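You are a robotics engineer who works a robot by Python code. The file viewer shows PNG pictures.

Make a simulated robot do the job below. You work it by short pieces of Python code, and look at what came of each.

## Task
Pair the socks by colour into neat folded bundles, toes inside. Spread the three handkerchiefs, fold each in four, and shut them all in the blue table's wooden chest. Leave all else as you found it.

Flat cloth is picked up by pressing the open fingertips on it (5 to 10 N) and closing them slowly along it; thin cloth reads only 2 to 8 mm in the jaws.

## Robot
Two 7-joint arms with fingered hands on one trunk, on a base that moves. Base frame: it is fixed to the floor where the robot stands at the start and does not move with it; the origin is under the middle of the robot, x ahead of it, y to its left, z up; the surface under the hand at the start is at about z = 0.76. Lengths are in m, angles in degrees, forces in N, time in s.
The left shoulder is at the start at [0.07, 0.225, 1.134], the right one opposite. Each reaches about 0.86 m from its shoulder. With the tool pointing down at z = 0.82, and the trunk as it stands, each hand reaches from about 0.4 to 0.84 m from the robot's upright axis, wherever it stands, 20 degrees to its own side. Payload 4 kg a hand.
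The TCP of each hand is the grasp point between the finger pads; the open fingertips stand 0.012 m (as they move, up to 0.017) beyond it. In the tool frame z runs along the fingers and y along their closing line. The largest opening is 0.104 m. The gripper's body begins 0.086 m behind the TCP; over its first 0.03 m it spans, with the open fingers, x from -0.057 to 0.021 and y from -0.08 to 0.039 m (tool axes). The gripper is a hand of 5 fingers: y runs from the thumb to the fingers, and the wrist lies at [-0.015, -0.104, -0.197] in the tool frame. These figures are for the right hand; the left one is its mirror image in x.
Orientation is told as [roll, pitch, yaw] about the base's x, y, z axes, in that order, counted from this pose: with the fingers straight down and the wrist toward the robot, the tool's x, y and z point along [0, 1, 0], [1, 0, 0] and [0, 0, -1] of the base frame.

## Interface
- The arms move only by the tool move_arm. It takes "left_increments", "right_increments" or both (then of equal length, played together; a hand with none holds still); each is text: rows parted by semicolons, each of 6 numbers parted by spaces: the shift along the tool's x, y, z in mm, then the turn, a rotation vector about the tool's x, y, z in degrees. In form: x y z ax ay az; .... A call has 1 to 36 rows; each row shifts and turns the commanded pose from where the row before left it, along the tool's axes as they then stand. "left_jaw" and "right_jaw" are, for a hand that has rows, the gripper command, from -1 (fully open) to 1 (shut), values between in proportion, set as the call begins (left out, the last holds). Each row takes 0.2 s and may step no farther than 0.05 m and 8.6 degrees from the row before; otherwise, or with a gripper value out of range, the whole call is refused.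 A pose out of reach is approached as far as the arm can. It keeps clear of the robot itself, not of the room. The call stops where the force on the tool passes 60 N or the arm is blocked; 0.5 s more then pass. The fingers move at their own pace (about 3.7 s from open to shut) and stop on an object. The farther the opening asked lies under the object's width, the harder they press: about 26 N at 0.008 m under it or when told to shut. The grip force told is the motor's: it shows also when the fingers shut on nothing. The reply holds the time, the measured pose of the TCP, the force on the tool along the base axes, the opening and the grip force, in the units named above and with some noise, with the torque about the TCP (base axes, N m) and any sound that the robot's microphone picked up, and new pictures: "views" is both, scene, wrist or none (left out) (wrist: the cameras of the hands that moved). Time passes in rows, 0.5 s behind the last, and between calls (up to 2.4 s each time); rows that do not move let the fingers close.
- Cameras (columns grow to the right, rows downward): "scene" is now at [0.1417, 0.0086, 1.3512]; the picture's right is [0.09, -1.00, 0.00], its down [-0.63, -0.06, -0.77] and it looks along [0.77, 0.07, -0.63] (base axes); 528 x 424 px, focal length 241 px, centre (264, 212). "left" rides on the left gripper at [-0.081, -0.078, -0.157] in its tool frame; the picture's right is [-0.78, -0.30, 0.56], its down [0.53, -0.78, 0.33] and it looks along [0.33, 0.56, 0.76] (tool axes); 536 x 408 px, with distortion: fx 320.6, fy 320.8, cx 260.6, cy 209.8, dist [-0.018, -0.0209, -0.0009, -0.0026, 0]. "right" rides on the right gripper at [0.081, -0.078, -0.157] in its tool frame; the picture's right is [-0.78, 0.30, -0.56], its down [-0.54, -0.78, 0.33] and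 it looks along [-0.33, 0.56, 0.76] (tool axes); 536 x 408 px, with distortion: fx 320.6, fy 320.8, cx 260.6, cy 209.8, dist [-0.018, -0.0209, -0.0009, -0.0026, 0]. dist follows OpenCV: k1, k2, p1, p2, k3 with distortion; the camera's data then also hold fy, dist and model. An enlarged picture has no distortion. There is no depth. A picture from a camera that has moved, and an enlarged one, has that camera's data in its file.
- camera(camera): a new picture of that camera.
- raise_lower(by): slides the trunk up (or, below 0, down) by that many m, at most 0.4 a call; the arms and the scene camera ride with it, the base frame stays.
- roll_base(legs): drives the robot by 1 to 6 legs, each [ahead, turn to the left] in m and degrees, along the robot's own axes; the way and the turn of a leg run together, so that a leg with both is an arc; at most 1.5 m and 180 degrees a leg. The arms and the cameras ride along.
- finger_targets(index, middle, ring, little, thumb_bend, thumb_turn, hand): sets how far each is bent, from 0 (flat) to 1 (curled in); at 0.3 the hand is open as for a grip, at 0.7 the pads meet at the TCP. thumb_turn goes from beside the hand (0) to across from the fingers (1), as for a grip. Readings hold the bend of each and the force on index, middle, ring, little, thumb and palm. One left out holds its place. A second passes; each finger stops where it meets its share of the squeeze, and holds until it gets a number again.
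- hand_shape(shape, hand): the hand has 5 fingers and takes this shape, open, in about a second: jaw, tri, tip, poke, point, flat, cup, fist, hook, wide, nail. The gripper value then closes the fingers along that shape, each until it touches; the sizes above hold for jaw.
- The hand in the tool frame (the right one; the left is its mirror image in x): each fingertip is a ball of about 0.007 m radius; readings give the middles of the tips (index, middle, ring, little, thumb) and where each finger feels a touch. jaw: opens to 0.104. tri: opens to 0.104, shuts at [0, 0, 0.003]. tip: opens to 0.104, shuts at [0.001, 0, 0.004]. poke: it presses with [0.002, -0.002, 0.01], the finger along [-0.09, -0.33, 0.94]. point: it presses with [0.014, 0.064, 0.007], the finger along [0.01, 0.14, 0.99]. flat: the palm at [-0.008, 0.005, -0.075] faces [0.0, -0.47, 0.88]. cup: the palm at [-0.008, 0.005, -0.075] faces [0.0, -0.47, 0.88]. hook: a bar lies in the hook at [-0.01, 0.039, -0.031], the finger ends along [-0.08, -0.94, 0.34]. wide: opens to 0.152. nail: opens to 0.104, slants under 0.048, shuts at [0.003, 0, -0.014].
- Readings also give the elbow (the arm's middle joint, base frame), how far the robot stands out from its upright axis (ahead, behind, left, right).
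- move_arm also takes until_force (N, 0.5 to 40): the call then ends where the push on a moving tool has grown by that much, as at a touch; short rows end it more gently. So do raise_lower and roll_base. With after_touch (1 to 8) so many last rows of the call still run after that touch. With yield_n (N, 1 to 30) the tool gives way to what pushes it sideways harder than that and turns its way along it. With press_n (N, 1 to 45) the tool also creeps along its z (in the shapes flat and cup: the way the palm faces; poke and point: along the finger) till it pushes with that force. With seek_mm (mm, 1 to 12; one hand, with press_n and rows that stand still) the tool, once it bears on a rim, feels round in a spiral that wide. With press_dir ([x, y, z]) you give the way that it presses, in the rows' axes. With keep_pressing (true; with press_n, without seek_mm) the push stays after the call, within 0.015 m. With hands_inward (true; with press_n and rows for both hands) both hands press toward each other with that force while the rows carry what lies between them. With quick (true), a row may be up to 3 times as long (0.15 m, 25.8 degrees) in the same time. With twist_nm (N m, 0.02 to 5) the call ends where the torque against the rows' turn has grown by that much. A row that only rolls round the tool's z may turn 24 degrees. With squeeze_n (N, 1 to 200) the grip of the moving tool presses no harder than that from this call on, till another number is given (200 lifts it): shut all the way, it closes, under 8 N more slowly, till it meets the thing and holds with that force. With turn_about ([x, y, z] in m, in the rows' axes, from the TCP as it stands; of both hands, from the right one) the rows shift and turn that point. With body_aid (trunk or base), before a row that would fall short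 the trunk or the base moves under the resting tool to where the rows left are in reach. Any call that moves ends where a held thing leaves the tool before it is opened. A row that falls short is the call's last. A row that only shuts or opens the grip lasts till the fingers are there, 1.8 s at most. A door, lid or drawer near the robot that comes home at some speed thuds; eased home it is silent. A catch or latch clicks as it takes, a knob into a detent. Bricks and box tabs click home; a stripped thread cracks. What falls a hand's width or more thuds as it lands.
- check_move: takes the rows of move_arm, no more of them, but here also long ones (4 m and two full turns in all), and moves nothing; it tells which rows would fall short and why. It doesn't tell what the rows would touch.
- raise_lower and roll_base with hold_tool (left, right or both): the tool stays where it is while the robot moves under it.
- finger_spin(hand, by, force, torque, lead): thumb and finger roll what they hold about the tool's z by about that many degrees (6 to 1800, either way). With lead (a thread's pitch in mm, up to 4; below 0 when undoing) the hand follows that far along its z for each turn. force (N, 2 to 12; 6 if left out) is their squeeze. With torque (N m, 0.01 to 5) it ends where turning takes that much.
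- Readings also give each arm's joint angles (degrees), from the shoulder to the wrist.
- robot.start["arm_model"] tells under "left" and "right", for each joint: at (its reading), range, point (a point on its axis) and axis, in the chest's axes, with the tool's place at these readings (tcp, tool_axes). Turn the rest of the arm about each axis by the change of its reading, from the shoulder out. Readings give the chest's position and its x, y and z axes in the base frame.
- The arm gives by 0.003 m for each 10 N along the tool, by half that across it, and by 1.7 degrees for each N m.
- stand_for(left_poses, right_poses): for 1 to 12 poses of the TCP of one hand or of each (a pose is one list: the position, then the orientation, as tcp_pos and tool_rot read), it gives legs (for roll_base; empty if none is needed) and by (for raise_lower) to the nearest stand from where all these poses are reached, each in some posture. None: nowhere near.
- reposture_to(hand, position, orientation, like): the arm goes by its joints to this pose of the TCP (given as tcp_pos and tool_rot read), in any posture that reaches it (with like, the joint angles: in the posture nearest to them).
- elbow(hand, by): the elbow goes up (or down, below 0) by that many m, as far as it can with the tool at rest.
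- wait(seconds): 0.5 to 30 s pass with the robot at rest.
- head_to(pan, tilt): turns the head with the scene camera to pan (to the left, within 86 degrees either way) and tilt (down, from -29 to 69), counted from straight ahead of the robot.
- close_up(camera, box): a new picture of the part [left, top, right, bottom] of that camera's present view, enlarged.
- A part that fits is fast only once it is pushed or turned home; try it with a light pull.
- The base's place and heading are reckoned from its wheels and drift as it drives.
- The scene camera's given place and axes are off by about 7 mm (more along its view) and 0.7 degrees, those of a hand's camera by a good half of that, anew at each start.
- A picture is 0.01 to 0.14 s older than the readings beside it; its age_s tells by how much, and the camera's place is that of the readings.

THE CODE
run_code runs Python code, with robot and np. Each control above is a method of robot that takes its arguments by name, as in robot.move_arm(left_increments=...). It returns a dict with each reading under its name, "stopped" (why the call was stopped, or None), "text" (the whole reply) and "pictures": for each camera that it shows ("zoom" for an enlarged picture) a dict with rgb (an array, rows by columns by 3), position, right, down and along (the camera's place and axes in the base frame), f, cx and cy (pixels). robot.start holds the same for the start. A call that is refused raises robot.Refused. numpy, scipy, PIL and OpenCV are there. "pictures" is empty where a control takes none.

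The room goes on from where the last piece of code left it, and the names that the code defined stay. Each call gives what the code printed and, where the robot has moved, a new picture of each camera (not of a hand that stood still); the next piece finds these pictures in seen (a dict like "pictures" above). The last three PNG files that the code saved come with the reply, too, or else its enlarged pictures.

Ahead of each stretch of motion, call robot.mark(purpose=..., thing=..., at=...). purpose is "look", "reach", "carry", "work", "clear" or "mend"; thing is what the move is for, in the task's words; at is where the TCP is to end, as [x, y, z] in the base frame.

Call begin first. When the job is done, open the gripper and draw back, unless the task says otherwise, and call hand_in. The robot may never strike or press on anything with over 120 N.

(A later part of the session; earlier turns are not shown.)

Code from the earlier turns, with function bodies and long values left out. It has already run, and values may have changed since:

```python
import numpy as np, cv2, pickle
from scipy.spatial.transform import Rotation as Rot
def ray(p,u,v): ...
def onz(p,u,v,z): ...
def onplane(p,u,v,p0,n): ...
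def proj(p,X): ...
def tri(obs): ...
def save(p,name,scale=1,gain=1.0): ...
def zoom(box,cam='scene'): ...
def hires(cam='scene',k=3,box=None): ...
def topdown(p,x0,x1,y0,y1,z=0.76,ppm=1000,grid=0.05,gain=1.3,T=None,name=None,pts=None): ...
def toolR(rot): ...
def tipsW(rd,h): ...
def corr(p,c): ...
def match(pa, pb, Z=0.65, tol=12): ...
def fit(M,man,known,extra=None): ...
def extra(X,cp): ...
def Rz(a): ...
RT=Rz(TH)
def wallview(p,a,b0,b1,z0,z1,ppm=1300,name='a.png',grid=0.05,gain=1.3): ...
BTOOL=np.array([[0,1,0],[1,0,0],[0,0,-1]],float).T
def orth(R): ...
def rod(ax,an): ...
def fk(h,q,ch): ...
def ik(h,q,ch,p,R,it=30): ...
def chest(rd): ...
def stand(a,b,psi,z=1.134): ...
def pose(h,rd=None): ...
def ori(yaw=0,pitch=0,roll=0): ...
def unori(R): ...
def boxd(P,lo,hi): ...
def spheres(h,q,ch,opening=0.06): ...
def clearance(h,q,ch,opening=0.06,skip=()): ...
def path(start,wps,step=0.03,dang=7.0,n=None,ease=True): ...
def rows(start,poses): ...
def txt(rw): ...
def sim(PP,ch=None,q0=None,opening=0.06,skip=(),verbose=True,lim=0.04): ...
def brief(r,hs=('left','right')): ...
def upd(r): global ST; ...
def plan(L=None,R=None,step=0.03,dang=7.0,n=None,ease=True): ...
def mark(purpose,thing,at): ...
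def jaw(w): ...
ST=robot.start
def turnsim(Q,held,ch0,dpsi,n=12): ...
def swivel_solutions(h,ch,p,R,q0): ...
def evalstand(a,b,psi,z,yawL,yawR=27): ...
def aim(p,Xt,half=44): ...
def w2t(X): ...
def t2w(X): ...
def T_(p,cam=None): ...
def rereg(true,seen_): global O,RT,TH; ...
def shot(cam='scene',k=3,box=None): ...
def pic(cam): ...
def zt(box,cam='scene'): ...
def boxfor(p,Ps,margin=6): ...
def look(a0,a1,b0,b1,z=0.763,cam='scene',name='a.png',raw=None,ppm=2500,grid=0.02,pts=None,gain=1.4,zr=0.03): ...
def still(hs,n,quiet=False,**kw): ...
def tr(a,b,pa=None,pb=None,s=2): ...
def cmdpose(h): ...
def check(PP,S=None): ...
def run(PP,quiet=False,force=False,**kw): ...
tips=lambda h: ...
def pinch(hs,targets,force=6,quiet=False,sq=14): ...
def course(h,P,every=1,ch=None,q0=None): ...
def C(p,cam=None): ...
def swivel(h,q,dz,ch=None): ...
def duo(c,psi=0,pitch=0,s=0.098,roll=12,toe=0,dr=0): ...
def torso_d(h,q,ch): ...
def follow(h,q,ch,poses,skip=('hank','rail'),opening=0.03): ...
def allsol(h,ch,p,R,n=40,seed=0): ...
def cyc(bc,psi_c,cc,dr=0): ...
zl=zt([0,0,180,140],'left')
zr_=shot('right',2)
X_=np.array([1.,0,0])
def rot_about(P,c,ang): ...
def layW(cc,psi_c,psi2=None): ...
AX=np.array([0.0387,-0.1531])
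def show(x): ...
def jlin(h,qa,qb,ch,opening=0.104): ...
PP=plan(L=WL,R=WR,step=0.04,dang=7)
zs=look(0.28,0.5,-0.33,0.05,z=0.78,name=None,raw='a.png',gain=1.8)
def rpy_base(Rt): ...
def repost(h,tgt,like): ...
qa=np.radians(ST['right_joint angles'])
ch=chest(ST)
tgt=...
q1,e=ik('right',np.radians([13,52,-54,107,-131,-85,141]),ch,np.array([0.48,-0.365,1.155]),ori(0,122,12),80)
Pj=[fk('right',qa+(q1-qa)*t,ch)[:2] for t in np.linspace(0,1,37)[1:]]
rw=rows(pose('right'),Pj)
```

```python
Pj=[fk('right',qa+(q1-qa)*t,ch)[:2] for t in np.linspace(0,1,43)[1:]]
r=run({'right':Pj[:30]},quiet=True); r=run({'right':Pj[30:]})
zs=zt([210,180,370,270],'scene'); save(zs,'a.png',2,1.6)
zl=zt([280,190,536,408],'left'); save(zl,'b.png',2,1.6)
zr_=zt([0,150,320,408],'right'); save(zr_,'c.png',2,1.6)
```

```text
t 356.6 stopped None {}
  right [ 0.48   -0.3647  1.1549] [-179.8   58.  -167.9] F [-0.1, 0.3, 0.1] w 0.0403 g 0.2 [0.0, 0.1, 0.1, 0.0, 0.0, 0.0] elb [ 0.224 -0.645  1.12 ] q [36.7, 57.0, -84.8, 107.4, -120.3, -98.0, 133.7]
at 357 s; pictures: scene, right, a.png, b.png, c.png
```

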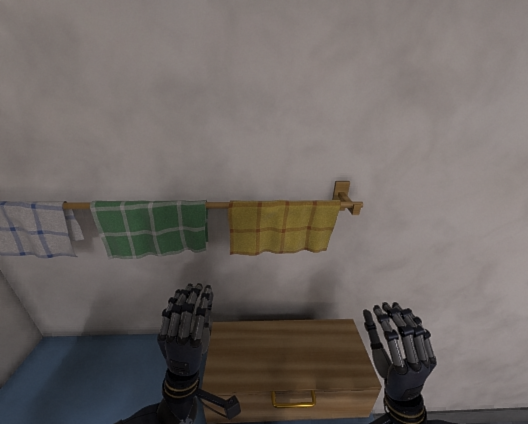

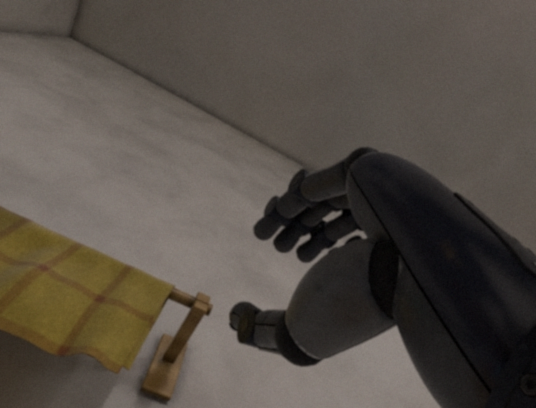

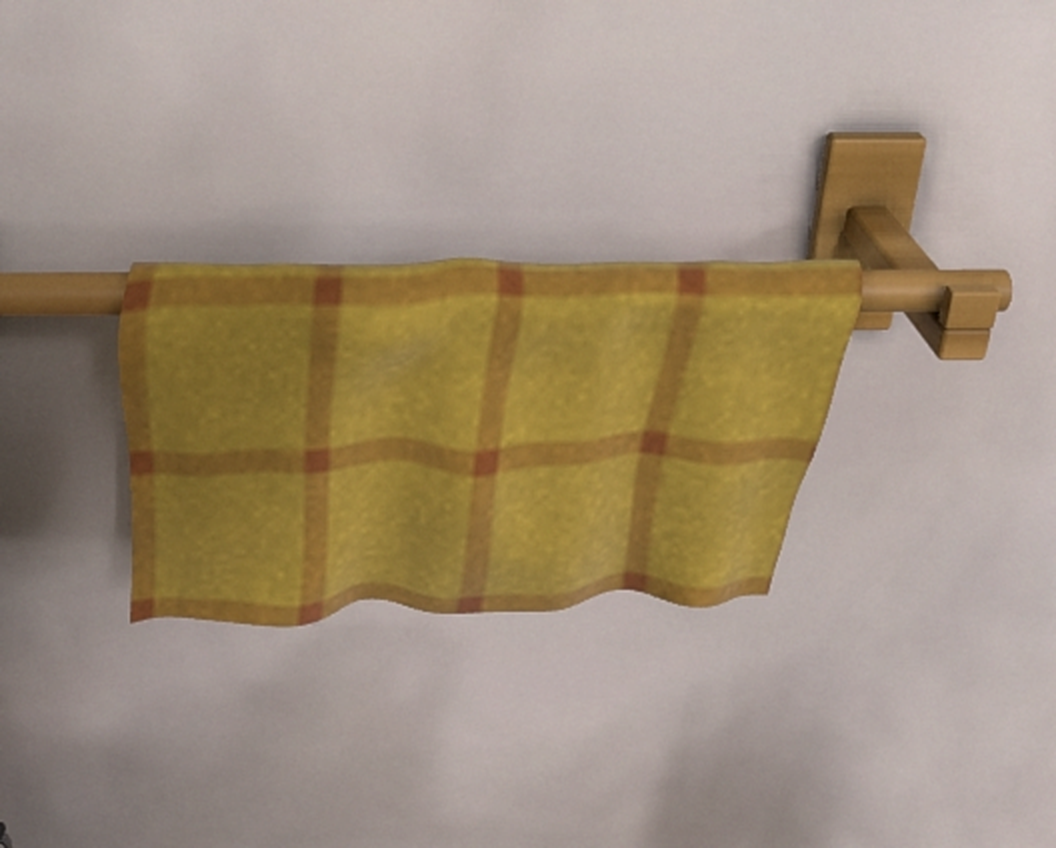

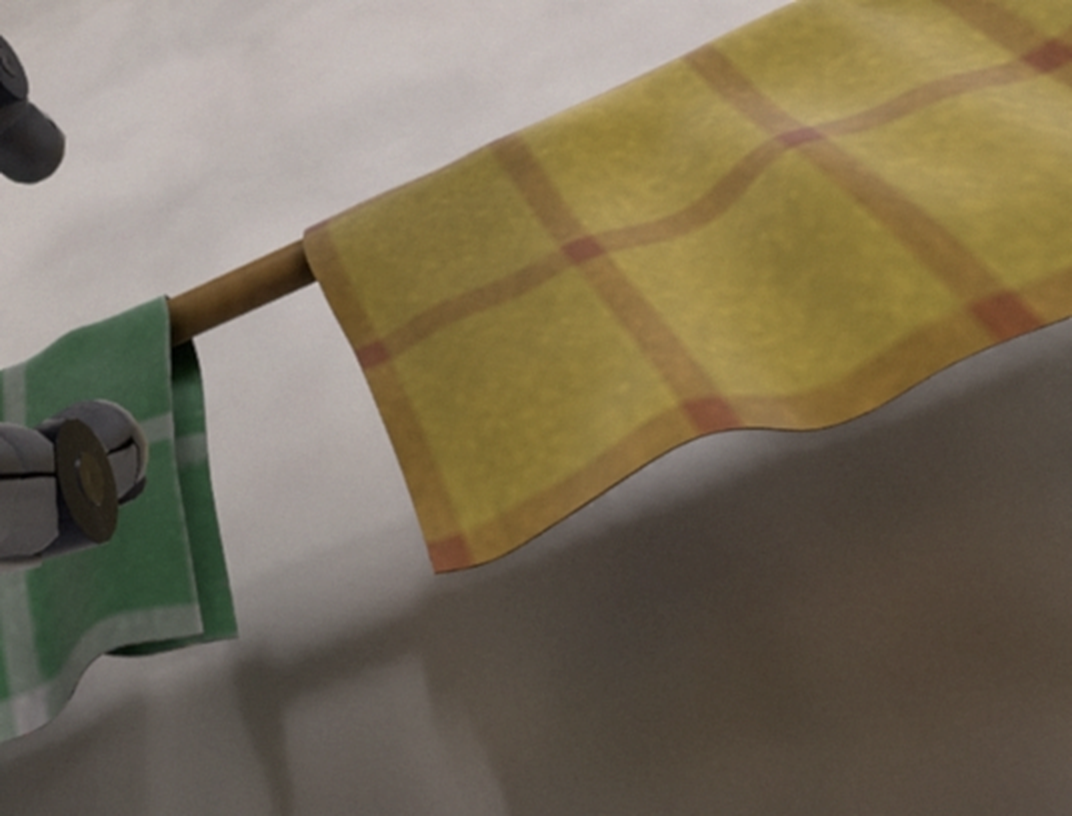

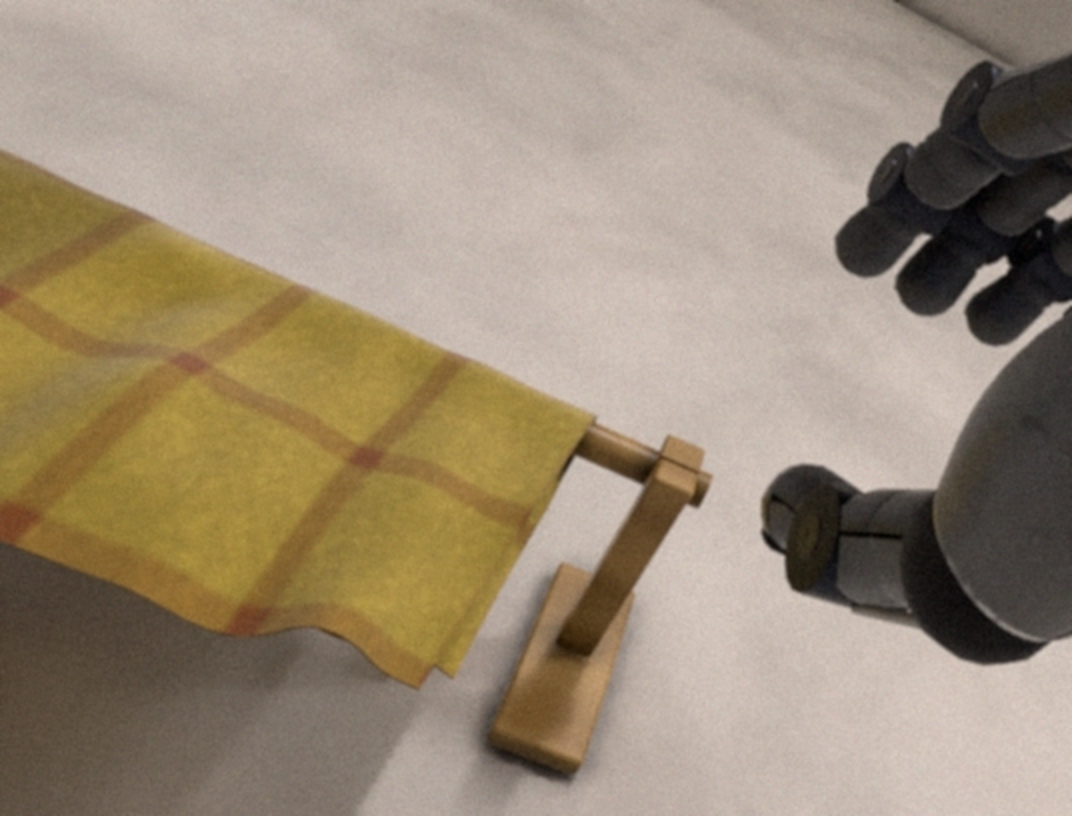

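```python
print('left'); 
for a_,b_ in (((131,623),(436,573)),((154,618),(475,565)),((298,627),(700,437)),((141,463),(371,354)),((317,461),(581,250))): x_=tr(a_,b_)
print('right')
for a_,b_ in (((768,594),(418,687)),((700,607),(312,628)),((645,591),(252,634)),((654,442),(365,457)),((470,604),(12,521)),((862,295),(588,428))): x_=tr(a_,b_,pb=zr_)
print('back corner',[onplane(zr_,453/2,677/2,np.array([a_,0,0]),X_).round(4) for a_ in (0.65,0.66,0.67)])
```

```text
left
[ 0.6374 -0.0947  1.1653] [0. 0.]
[ 0.6397 -0.1025  1.1656] [0. 0.]
[ 0.6315 -0.1527  1.1673] [0.0003 0.0003]
[ 0.6386 -0.1016  1.2305] [0.0004 0.0004]
[ 0.6363 -0.1594  1.2321] [0.0001 0.0001]
right
[ 0.6428 -0.3202  1.17  ] [0.0009 0.0009]
[ 0.635  -0.2914  1.1701] [0.0033 0.0033]
[ 0.646  -0.2762  1.1694] [0.0012 0.0012]
[ 0.6439 -0.2727  1.2334] [0.001 0.001]
[ 0.6393 -0.213   1.1698] [0.0007 0.0007]
[ 0.6454 -0.3343  1.2879] [0.0021 0.0021]
back corner [array([ 0.65  , -0.3268,  1.1805]), array([ 0.66  , -0.3272,  1.1873]), array([ 0.67  , -0.3276,  1.194 ])]
at 357 s; pictures: none, as the robot has not moved
```

```python
RL=ori(0,123,-13); RR=ori(0,123,13)
gL=np.array([0.644,-0.111,1.179]); gR=np.array([0.643,-0.305,1.184])
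PP=plan(L=[(gL+[-0.045,0.008,-0.017],RL),(gL+[-0.015,0.002,-0.007],RL),(gL,RL)],R=[(gR+[-0.045,-0.008,-0.017],RR),(gR+[-0.015,-0.002,-0.007],RR),(gR,RR)],step=0.018)
Q=sim(PP,opening=0.04,skip=('hank',))
r=run(PP)
zs=zt([210,180,370,290],'scene'); save(zs,'a.png',2,1.6)
zl=zt([190,170,400,380],'left'); save(zl,'b.png',2,1.8)
zr_=zt([120,170,330,380],'right'); save(zr_,'c.png',2,1.8)
```

```text
left n 11 err 0.0001 q [  40.   19.  -62.   75. -130.  -76.  143.] elbow [0.322 0.161 1.038] max b 0.235 {'chest': (0.026, 'fore', 4)}
right n 11 err 0.0001 q [  51.   36.  -80.   79. -113.  -88.  145.] elbow [ 0.325 -0.558  1.103] max b -0.558 {'chest': (0.029, 'fore', 5)}
between arms (np.float64(0.051), 'cam', 'cam', 10)
t 359.3 stopped None {}
  left [ 0.6441 -0.1104  1.1791] [-179.6   56.9  166.8] F [-3.7, -0.6, -1.8] w 0.0391 g 0.1 [0.0, 0.0, 0.0, 0.0, 0.0, 0.0] elb [0.323 0.162 1.04 ] q [40.1, 19.2, -62.3, 74.5, -129.5, -76.1, 142.3]
  right [ 0.6439 -0.3058  1.1838] [ 179.7   57.  -166.9] F [-2.2, -1.3, -1.1] w 0.0403 g 0.1 [0.0, 0.1, 0.1, 0.1, 0.0, 0.0] elb [ 0.325 -0.557  1.104] q [50.9, 35.9, -80.3, 79.1, -112.9, -87.9, 145.3]
at 360 s; pictures: scene, right, left, a.png, b.png, c.png
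```

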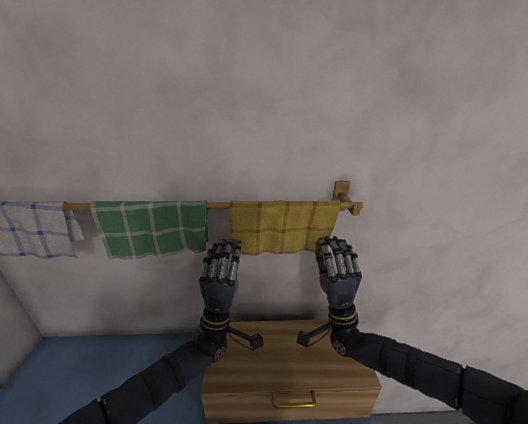

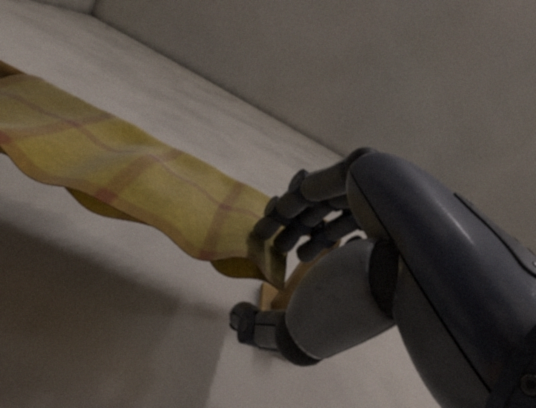

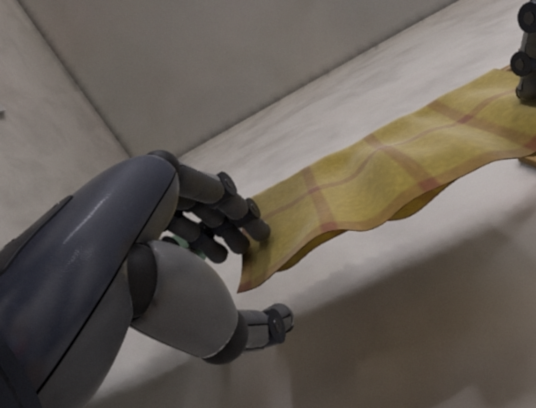

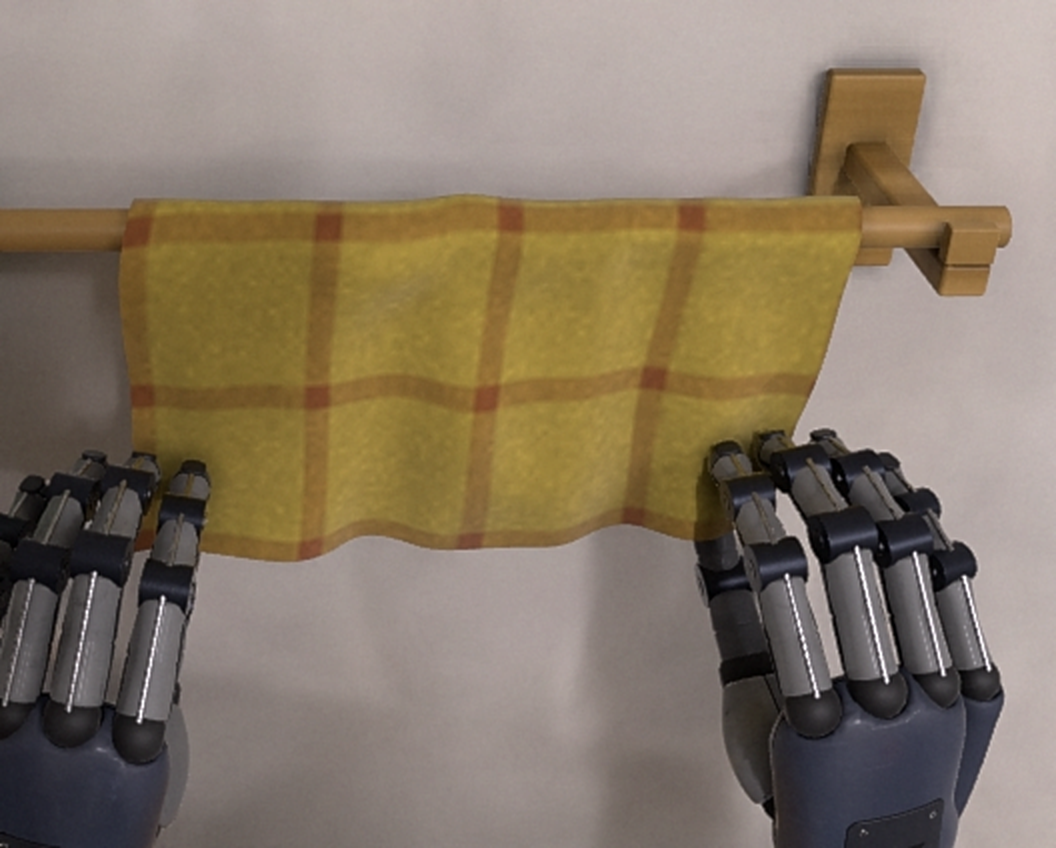

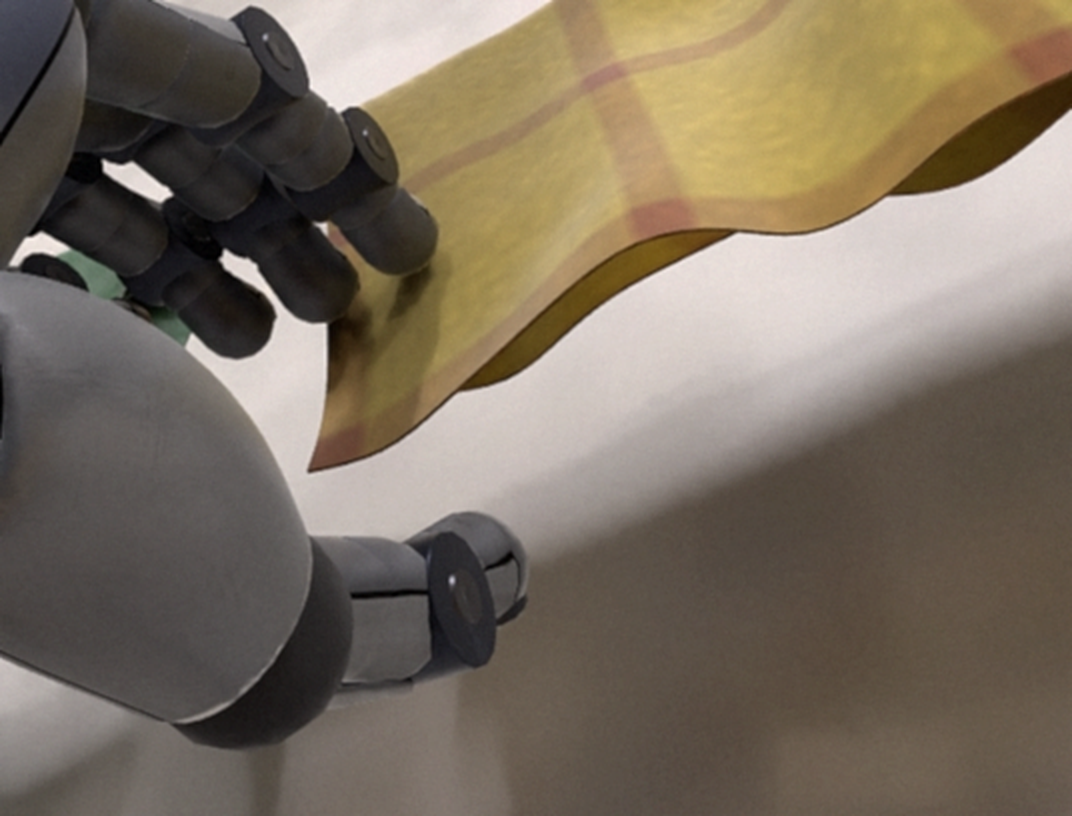

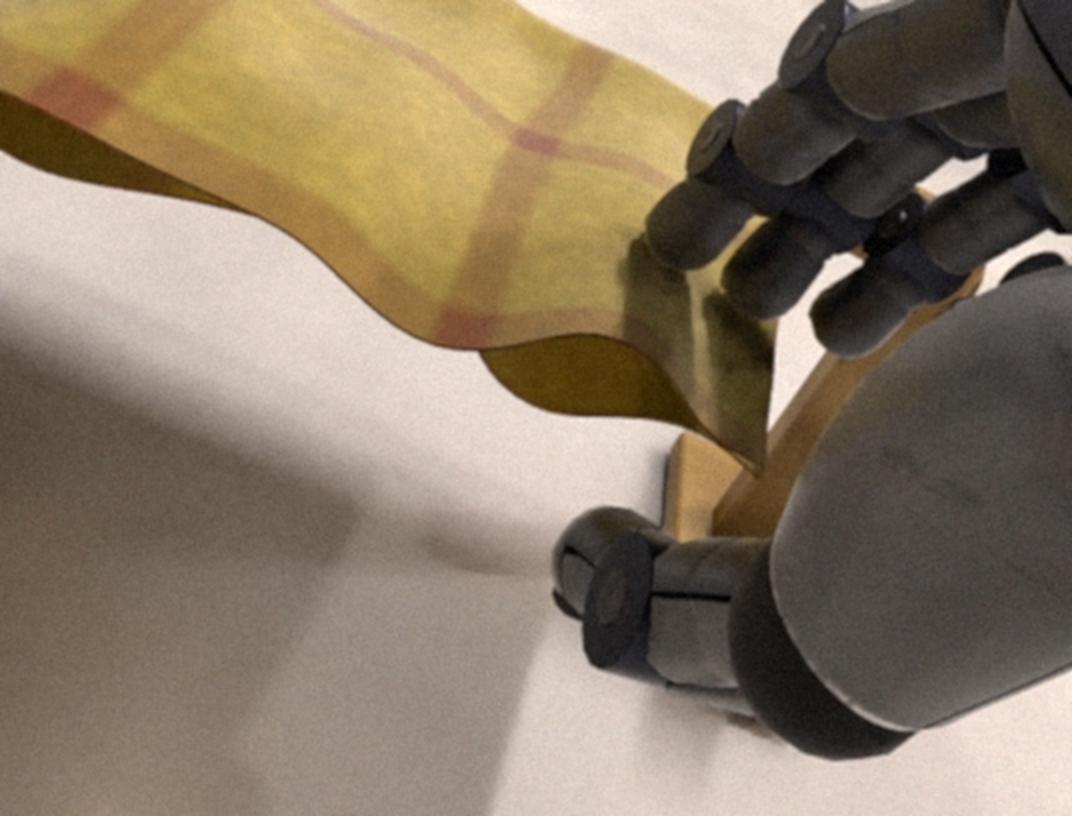

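```python
r=still(['left','right'],1,left_jaw=1,right_jaw=1,squeeze_n=10)
print(r['left_fingertips'],r['right_fingertips'])
zs=zt([210,180,370,290],'scene'); save(zs,'a.png',2,1.6)
zl=zt([190,170,400,380],'left'); save(zl,'b.png',2,1.8)
zr_=zt([120,170,330,380],'right'); save(zr_,'c.png',2,1.8)
```

```text
t 362.2 stopped None {'left_mean force': [-3.65, -0.52, -1.86], 'right_mean force': [-1.92, -1.16, -0.58]}
  left [ 0.6441 -0.1103  1.1787] [-179.6   57.   166.8] F [-3.6, -0.6, -1.8] w 0.0 g 10.2 [0.0, 0.0, 0.0, 0.1, 0.1, 0.0] elb [0.322 0.162 1.04 ] q [40.1, 19.2, -62.3, 74.5, -129.5, -76.0, 142.3]
  right [ 0.6435 -0.3058  1.1836] [ 179.8   57.1 -167. ] F [-2.1, -1.3, -0.4] w 0.0 g 10.3 [0.1, 0.0, 0.1, 0.0, 0.0, 0.1] elb [ 0.325 -0.557  1.103] q [50.9, 35.9, -80.3, 79.2, -112.9, -88.0, 145.2]
[[-0.0063, 0.004, 0.0043], [0.0115, 0.0025, 0.0055], [0.0262, 0.0, 0.0011], [0.0429, 0.0014, -0.0119], [0.0009, -0.0058, 0.0051]] [[0.0065, 0.0036, 0.0038], [-0.0114, 0.0002, 0.0044], [-0.0279, 0.0001, 0.0], [-0.042, 0.0022, -0.0126], [0.0002, -0.007, 0.0035]]
at 362 s; pictures: scene, right, left, a.png, b.png, c.png
```

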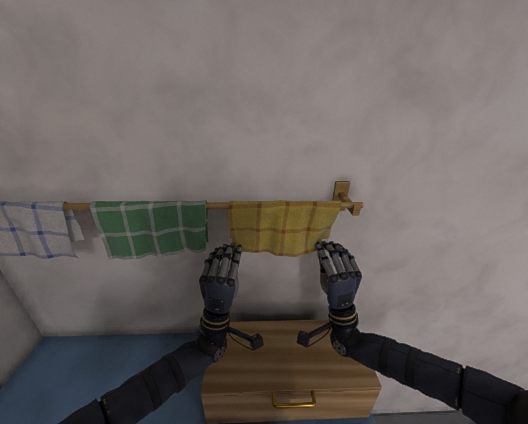

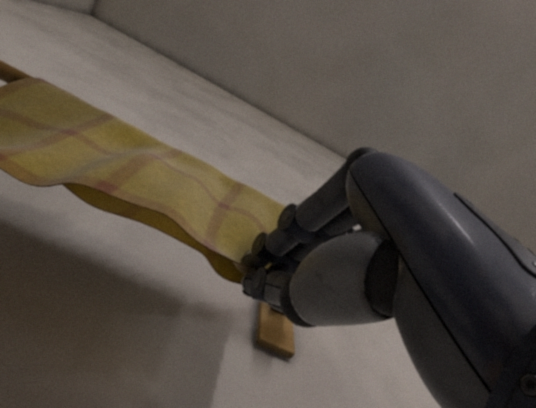

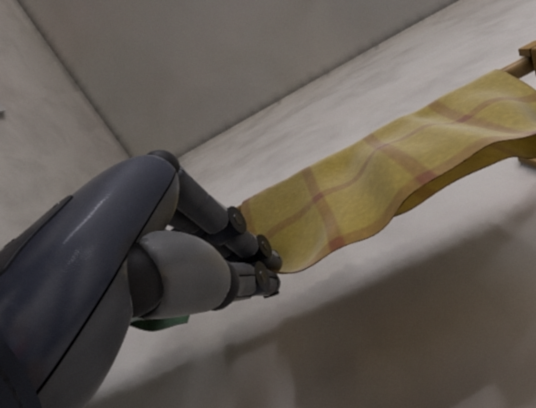

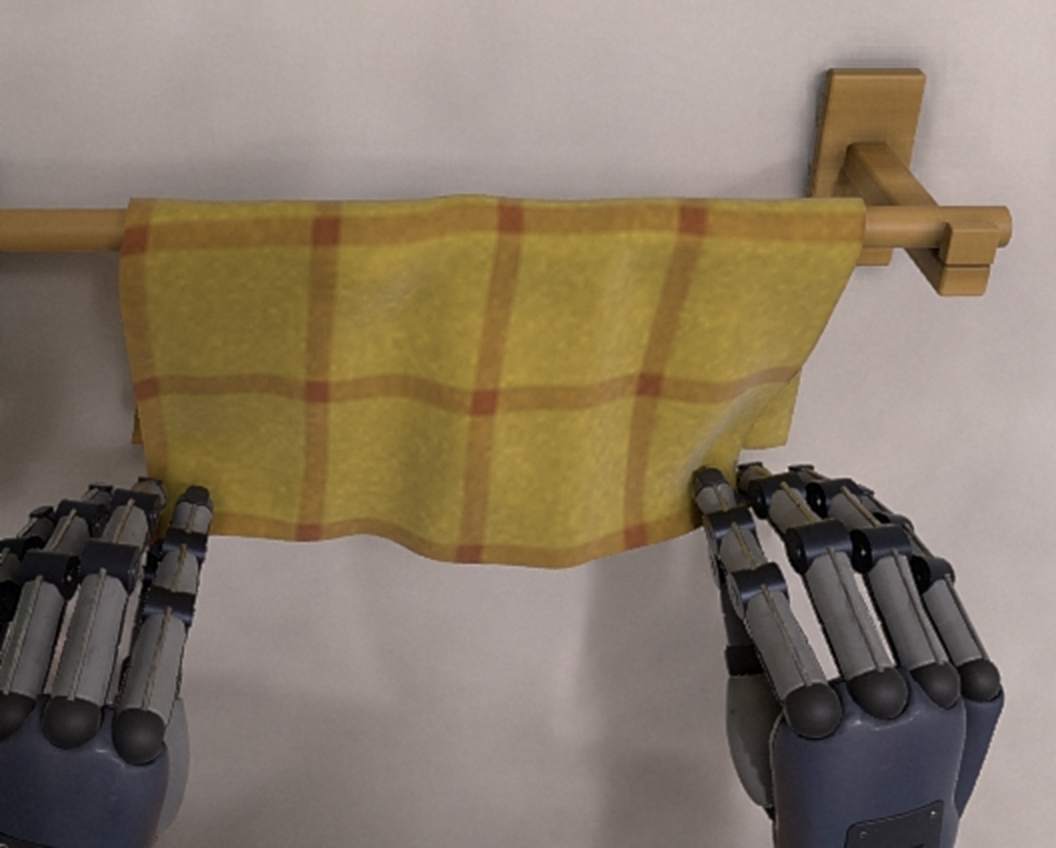

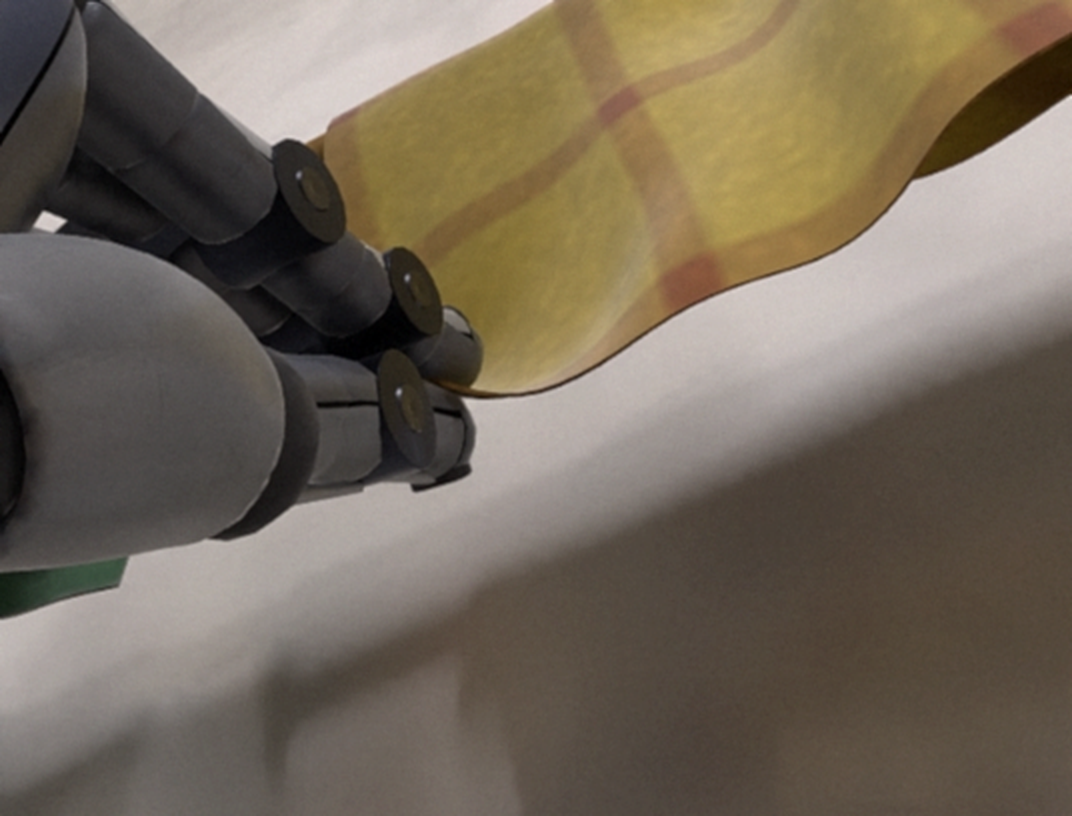

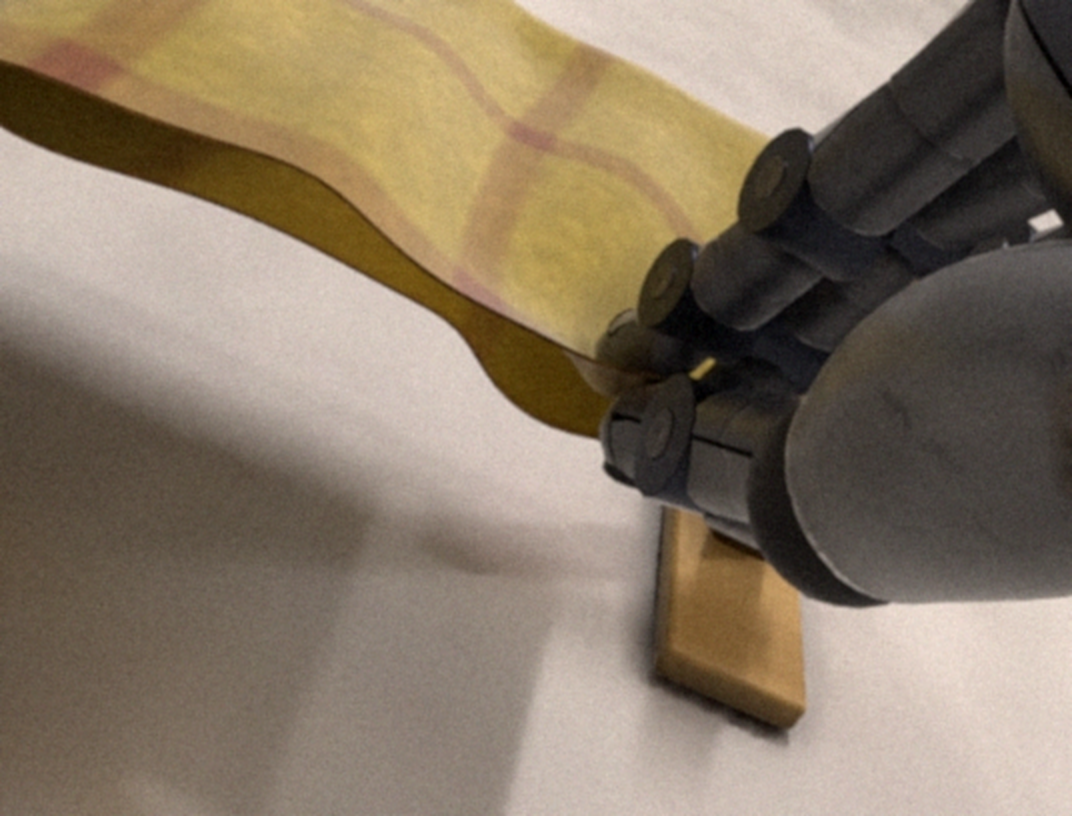

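```python
def go2(Ws,step=0.025,dang=6,skip=('hank','rail'),opening=0.01,do=True,n=None,**kw):
    PP=plan(L=[w['left'] for w in Ws],R=[w['right'] for w in Ws],step=step,dang=dang,n=n)
    Q=sim(PP,opening=opening,skip=skip,verbose=not kw.get('quiet'))
    return run(PP,**kw) if do else (PP,Q)
bc=-0.208
mark('carry','yellow handkerchief, off the rail',[0.45,bc,1.17])
r=go2([duo([0.60,bc,1.176],0,122,s=0.099,roll=13),duo([0.535,bc,1.172],0,119,s=0.10,roll=13)],step=0.02)
zs=zt([200,170,380,310],'scene'); save(zs,'a.png',2,1.6)
```

```text
left n 7 err 0.0001 q [  27.   28.  -63.  101. -128.  -71.  128.] elbow [0.254 0.212 1.014] max b 0.212 {}
right n 7 err 0.0001 q [  42.   48.  -83.  104. -115.  -88.  132.] elbow [ 0.266 -0.611  1.103] max b -0.562 {}
between arms (np.float64(0.052), 'cam', 'cam', 0)
t 364.2 stopped None {}
  left [ 0.5356 -0.108   1.1723] [-179.9   61.2  167. ] F [-0.5, -0.4, -0.6] w 0.0 g 10.0 [0.0, 0.0, 0.0, 0.0, 0.1, 0.0] elb [0.256 0.213 1.014] q [27.3, 28.7, -63.7, 101.0, -127.7, -71.0, 127.4]
  right [ 0.5352 -0.3077  1.1717] [-179.6   61.  -167.4] F [0.1, -1.2, -0.8] w 0.0 g 9.3 [0.1, 0.0, 0.0, 0.0, 0.0, 0.1] elb [ 0.267 -0.611  1.104] q [42.7, 47.9, -83.7, 104.3, -114.1, -88.7, 131.4]
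at 365 s; pictures: scene, right, left, a.png
```

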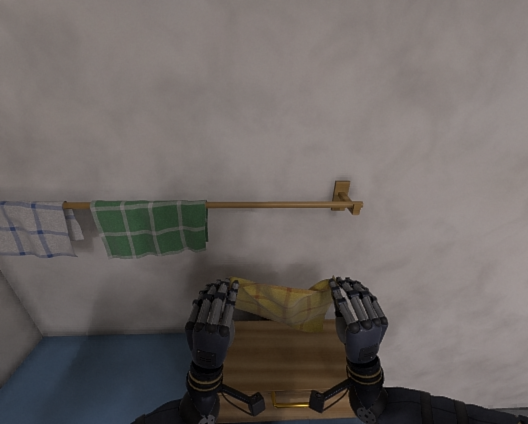

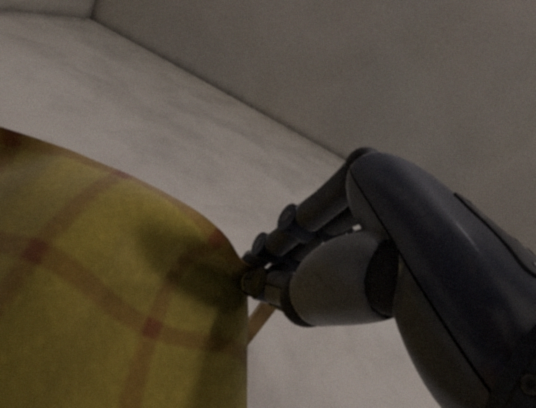

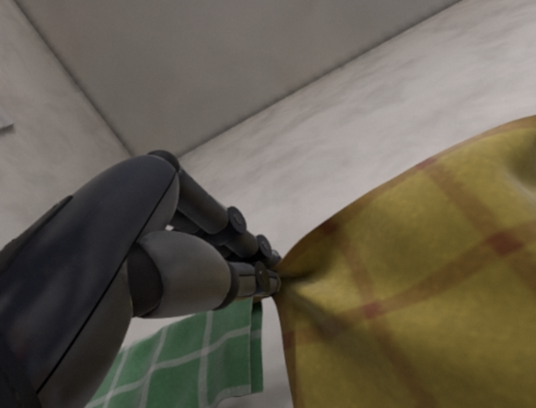

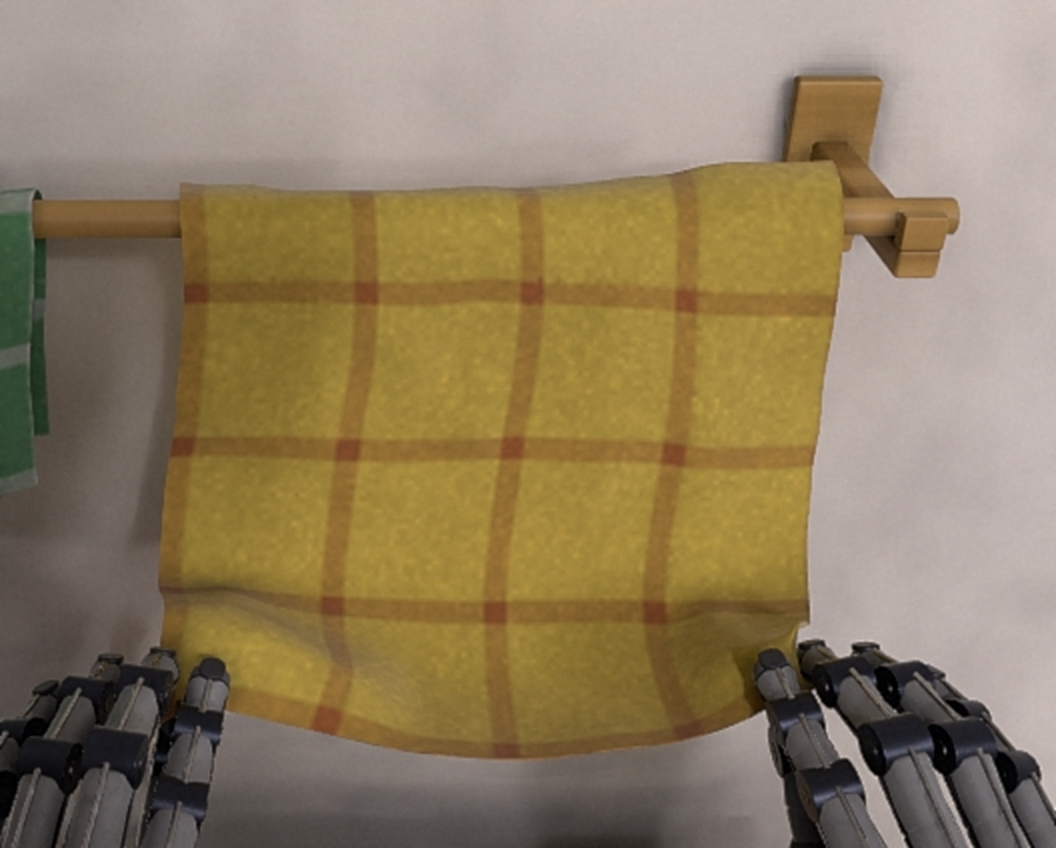

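```python
zs=zt([180,240,400,424],'scene'); save(zs,'a.png',2,1.6)
zl=pic('left'); save(zl,'b.png',2,1.6)
ch0=chest(ST)
for psi_b,dzz in ((27,0),(27,-0.04),(32,-0.04)):
    ch1=stand(*AX,psi_b,ch0[0][2]+dzz)
    Wa=[duo([0.55,bc+0.015,1.165],-2,85,s=0.101,roll=12),duo([0.56,-0.15,1.15],-8,52,s=0.101,roll=12)]
    for h in('left','right'):
        Pa=path(pose(h),[w[h] for w in Wa],step=0.03,dang=6); ra=follow(h,np.radians(ST[h+'_joint angles']),ch0,Pa,skip=())
        st_=rot_about(Pa[-1],AX,psi_b); st_=(st_[0]+[0,0,dzz],st_[1])
        Pb=path(st_,[w[h] for w in layW((0.52,0.23),15)],step=0.03,dang=6); rb=follow(h,ra['Q'][-1],ch1,Pb)
        print(psi_b,dzz,h,st_[0].round(3)); [print('   ',*show(x)) for x in(ra,rb)]
```

```text
27 0 left [0.469 0.182 1.15 ]
    {'err': 0.0, 'margin': 8, 'jm': (4, 12), 'cl': (0.017, 'hank', 'tip', 12), 'torso': 0.15} [ 32.  47. -46. 136. -13. -54.  70.]
    {'err': 0.0002, 'margin': 12, 'jm': (4, 0), 'cl': (0.069, 'handle', 'fore', 32), 'torso': 0.155} [  6.  41. -36.  86. -22.  -2.  73.]
27 0 right [ 0.535 -0.009  1.15 ]
    {'err': 0.0, 'margin': 4, 'jm': (4, 11), 'cl': (0.051, 'hank', 'tip', 12), 'torso': 0.147} [ 49.  39. -71. 140. -27. -89.  81.]
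    {'err': 0.0001, 'margin': 8, 'jm': (4, 0), 'cl': (0.052, 'chest', 'fore', 24), 'torso': 0.104} [ 28.   9. -84.  80. -41. -73. 109.]
27 -0.04 left [0.469 0.182 1.11 ]
    {'err': 0.0, 'margin': 8, 'jm': (4, 12), 'cl': (0.017, 'hank', 'tip', 12), 'torso': 0.15} [ 32.  47. -46. 136. -13. -54.  70.]
    {'err': 0.0002, 'margin': 12, 'jm': (4, 0), 'cl': (0.051, 'handle', 'upper', 8), 'torso': 0.167} [  8.  48. -39.  94. -15.  -8.  72.]
27 -0.04 right [ 0.535 -0.009  1.11 ]
    {'err': 0.0, 'margin': 4, 'jm': (4, 11), 'cl': (0.051, 'hank', 'tip', 12), 'torso': 0.147} [ 49.  39. -71. 140. -27. -89.  81.]
    {'err': 0.0002, 'margin': 8, 'jm': (4, 0), 'cl': (0.033, 'chandle', 'upper', 13), 'torso': 0.11} [ 31.  11. -84.  89. -37. -78. 104.]
32 -0.04 left [0.438 0.218 1.11 ]
    {'err': 0.0, 'margin': 8, 'jm': (4, 12), 'cl': (0.017, 'hank', 'tip', 12), 'torso': 0.15} [ 32.  47. -46. 136. -13. -54.  70.]
    {'err': 0.0002, 'margin': 13, 'jm': (4, 0), 'cl': (0.058, 'handle', 'upper', 4), 'torso': 0.168} [ 17.  45. -48.  90. -10.  -8.  67.]
32 -0.04 right [0.52  0.034 1.11 ]
    {'err': 0.0, 'margin': 4, 'jm': (4, 11), 'cl': (0.051, 'hank', 'tip', 12), 'torso': 0.147} [ 49.  39. -71. 140. -27. -89.  81.]
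    {'err': 0.0001, 'margin': 8, 'jm': (4, 0), 'cl': (0.023, 'chandle', 'upper', 31), 'torso': 0.115} [ 29.  15. -82.  92. -37. -81. 106.]
at 368 s; pictures: a.png, b.png
```

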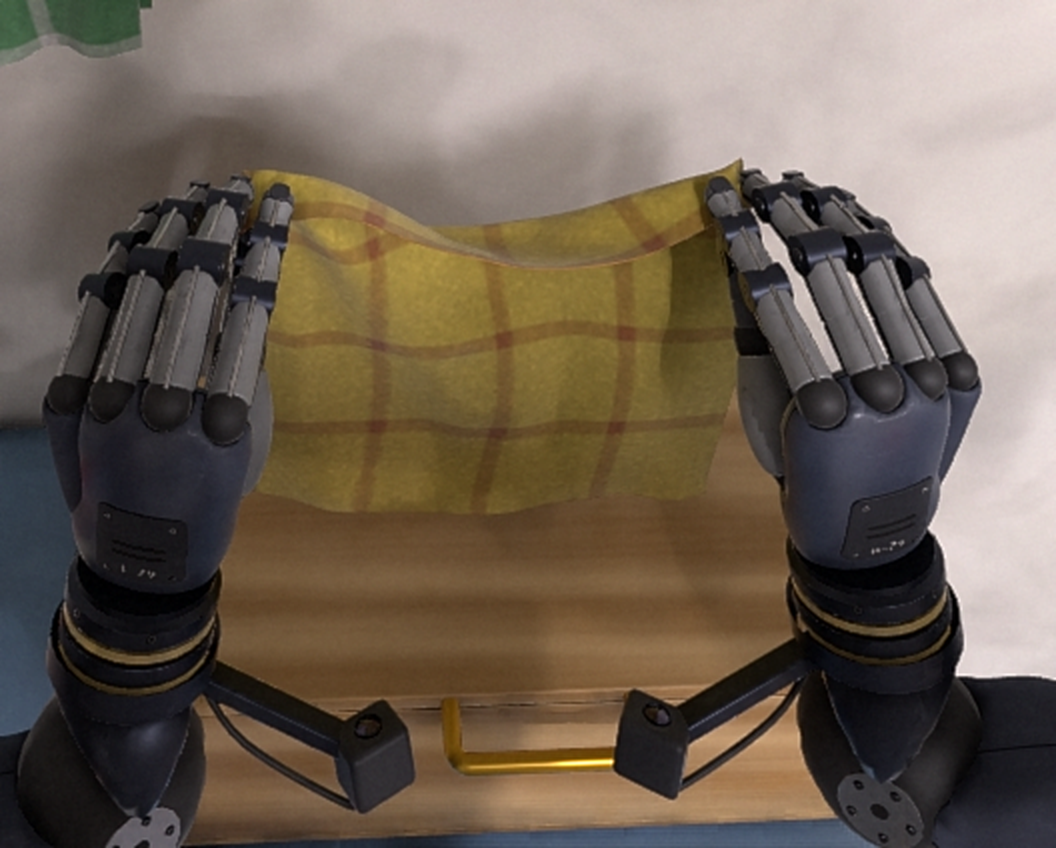

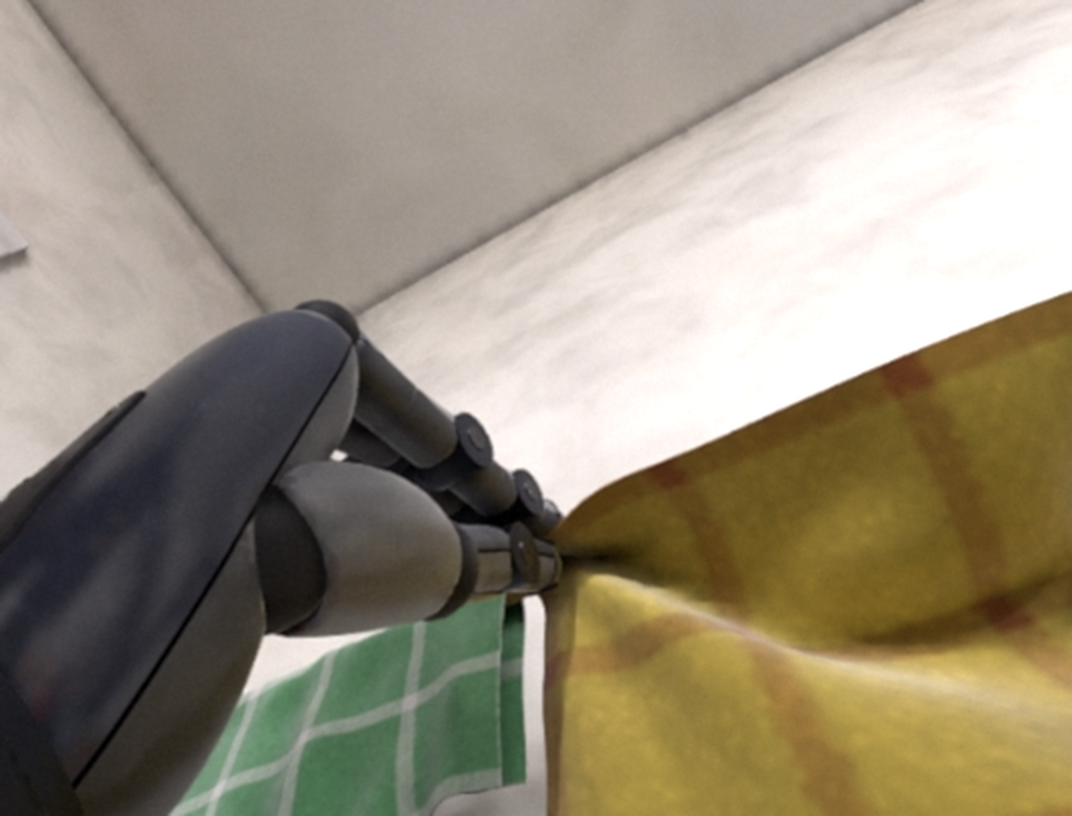

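```python
mark('carry','yellow handkerchief, to the free part of the table',[0.47,0.17,1.14])
PP,Q=go2([duo([0.55,bc+0.01,1.16],-1,85,s=0.102,roll=12),duo([0.555,-0.165,1.143],-4,50,s=0.104,roll=12)],step=0.03,dang=6,skip=(),do=False)
Q2,ch2=turnsim(Q,[],chest(ST),28)
r=run(PP)
r=upd(robot.roll_base(legs=[[0,28]])); brief(r); print(chest(r))
r=upd(robot.head_to(pan=0,tilt=52))
sD=shot('scene',3); save(sD,'a.png',1,1.5)
```

```text
left n 13 err 0.0000 q [ 28.  39. -45. 138. -16. -63.  64.] elbow [0.249 0.268 1.049] max b 0.268 {'hank': (0.039, 'tip', 11)}
right n 13 err 0.0000 q [ 51.  48. -72. 141. -21. -81.  86.] elbow [ 0.292 -0.613  1.134] max b -0.613 {}
between arms (np.float64(0.054), 'cam', 'cam', 4)
 after turn left [0.458 0.174 1.143] [ 24.  50. -12.] [ 28.  39. -45. 138. -16. -63.  64.] elbow [0.027 0.317 1.049]
 after turn right [ 0.542 -0.016  1.143] [24. 50. 12.] [ 51.  48. -72. 141. -21. -81.  86.] elbow [ 0.479 -0.441  1.134]
  {('left', 'hank'): (0.026, 'tip', np.float64(0.08)), ('right', 'hank'): (0.02, 'tip', np.float64(0.58))}
t 371.9 stopped None {}
  left [ 0.5627 -0.0615  1.1429] [ -4.6  50.1 -11.6] F [-2.4, -2.3, -0.1] w 0.0 g 10.2 [0.0, 0.0, 0.0, 0.0, 0.1, 0.1] elb [0.249 0.269 1.05 ] q [28.4, 39.3, -44.7, 137.9, -15.4, -62.9, 64.3]
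  right [ 0.5474 -0.2687  1.1427] [-4.  50.2 11.9] F [0.6, -5.0, 0.4] w 0.0 g 10.1 [0.0, 0.1, 0.0, 0.0, 0.0, 0.0] elb [ 0.292 -0.613  1.135] q [51.6, 48.3, -73.0, 141.1, -21.8, -81.2, 86.4]
t 374.1 stopped None {}
  left [0.4593 0.1727 1.1426] [ 23.3  50.2 -11.7] F [-2.5, -1.5, -0.6] w 0.0 g 10.0 [0.0, 0.0, 0.0, 0.0, 0.0, 0.0] elb [0.028 0.321 1.053] q [29.0, 39.9, -45.5, 137.8, -15.8, -63.0, 65.2]
  right [ 0.5423 -0.0174  1.143 ] [23.8 50.3 11.9] F [1.1, -3.1, -1.2] w 0.0 g 9.9 [0.0, 0.0, 0.1, 0.1, 0.1, 0.0] elb [ 0.478 -0.442  1.134] q [51.5, 48.2, -73.0, 141.1, -21.9, -81.2, 86.3]
(array([ 0.0384, -0.1525,  1.2753]), array([[ 0.8877, -0.4605, -0.0001],
       [ 0.4605,  0.8877,  0.0005],
       [-0.0001, -0.0005,  1.    ]]))
at 376 s; pictures: scene, right, left, a.png
```

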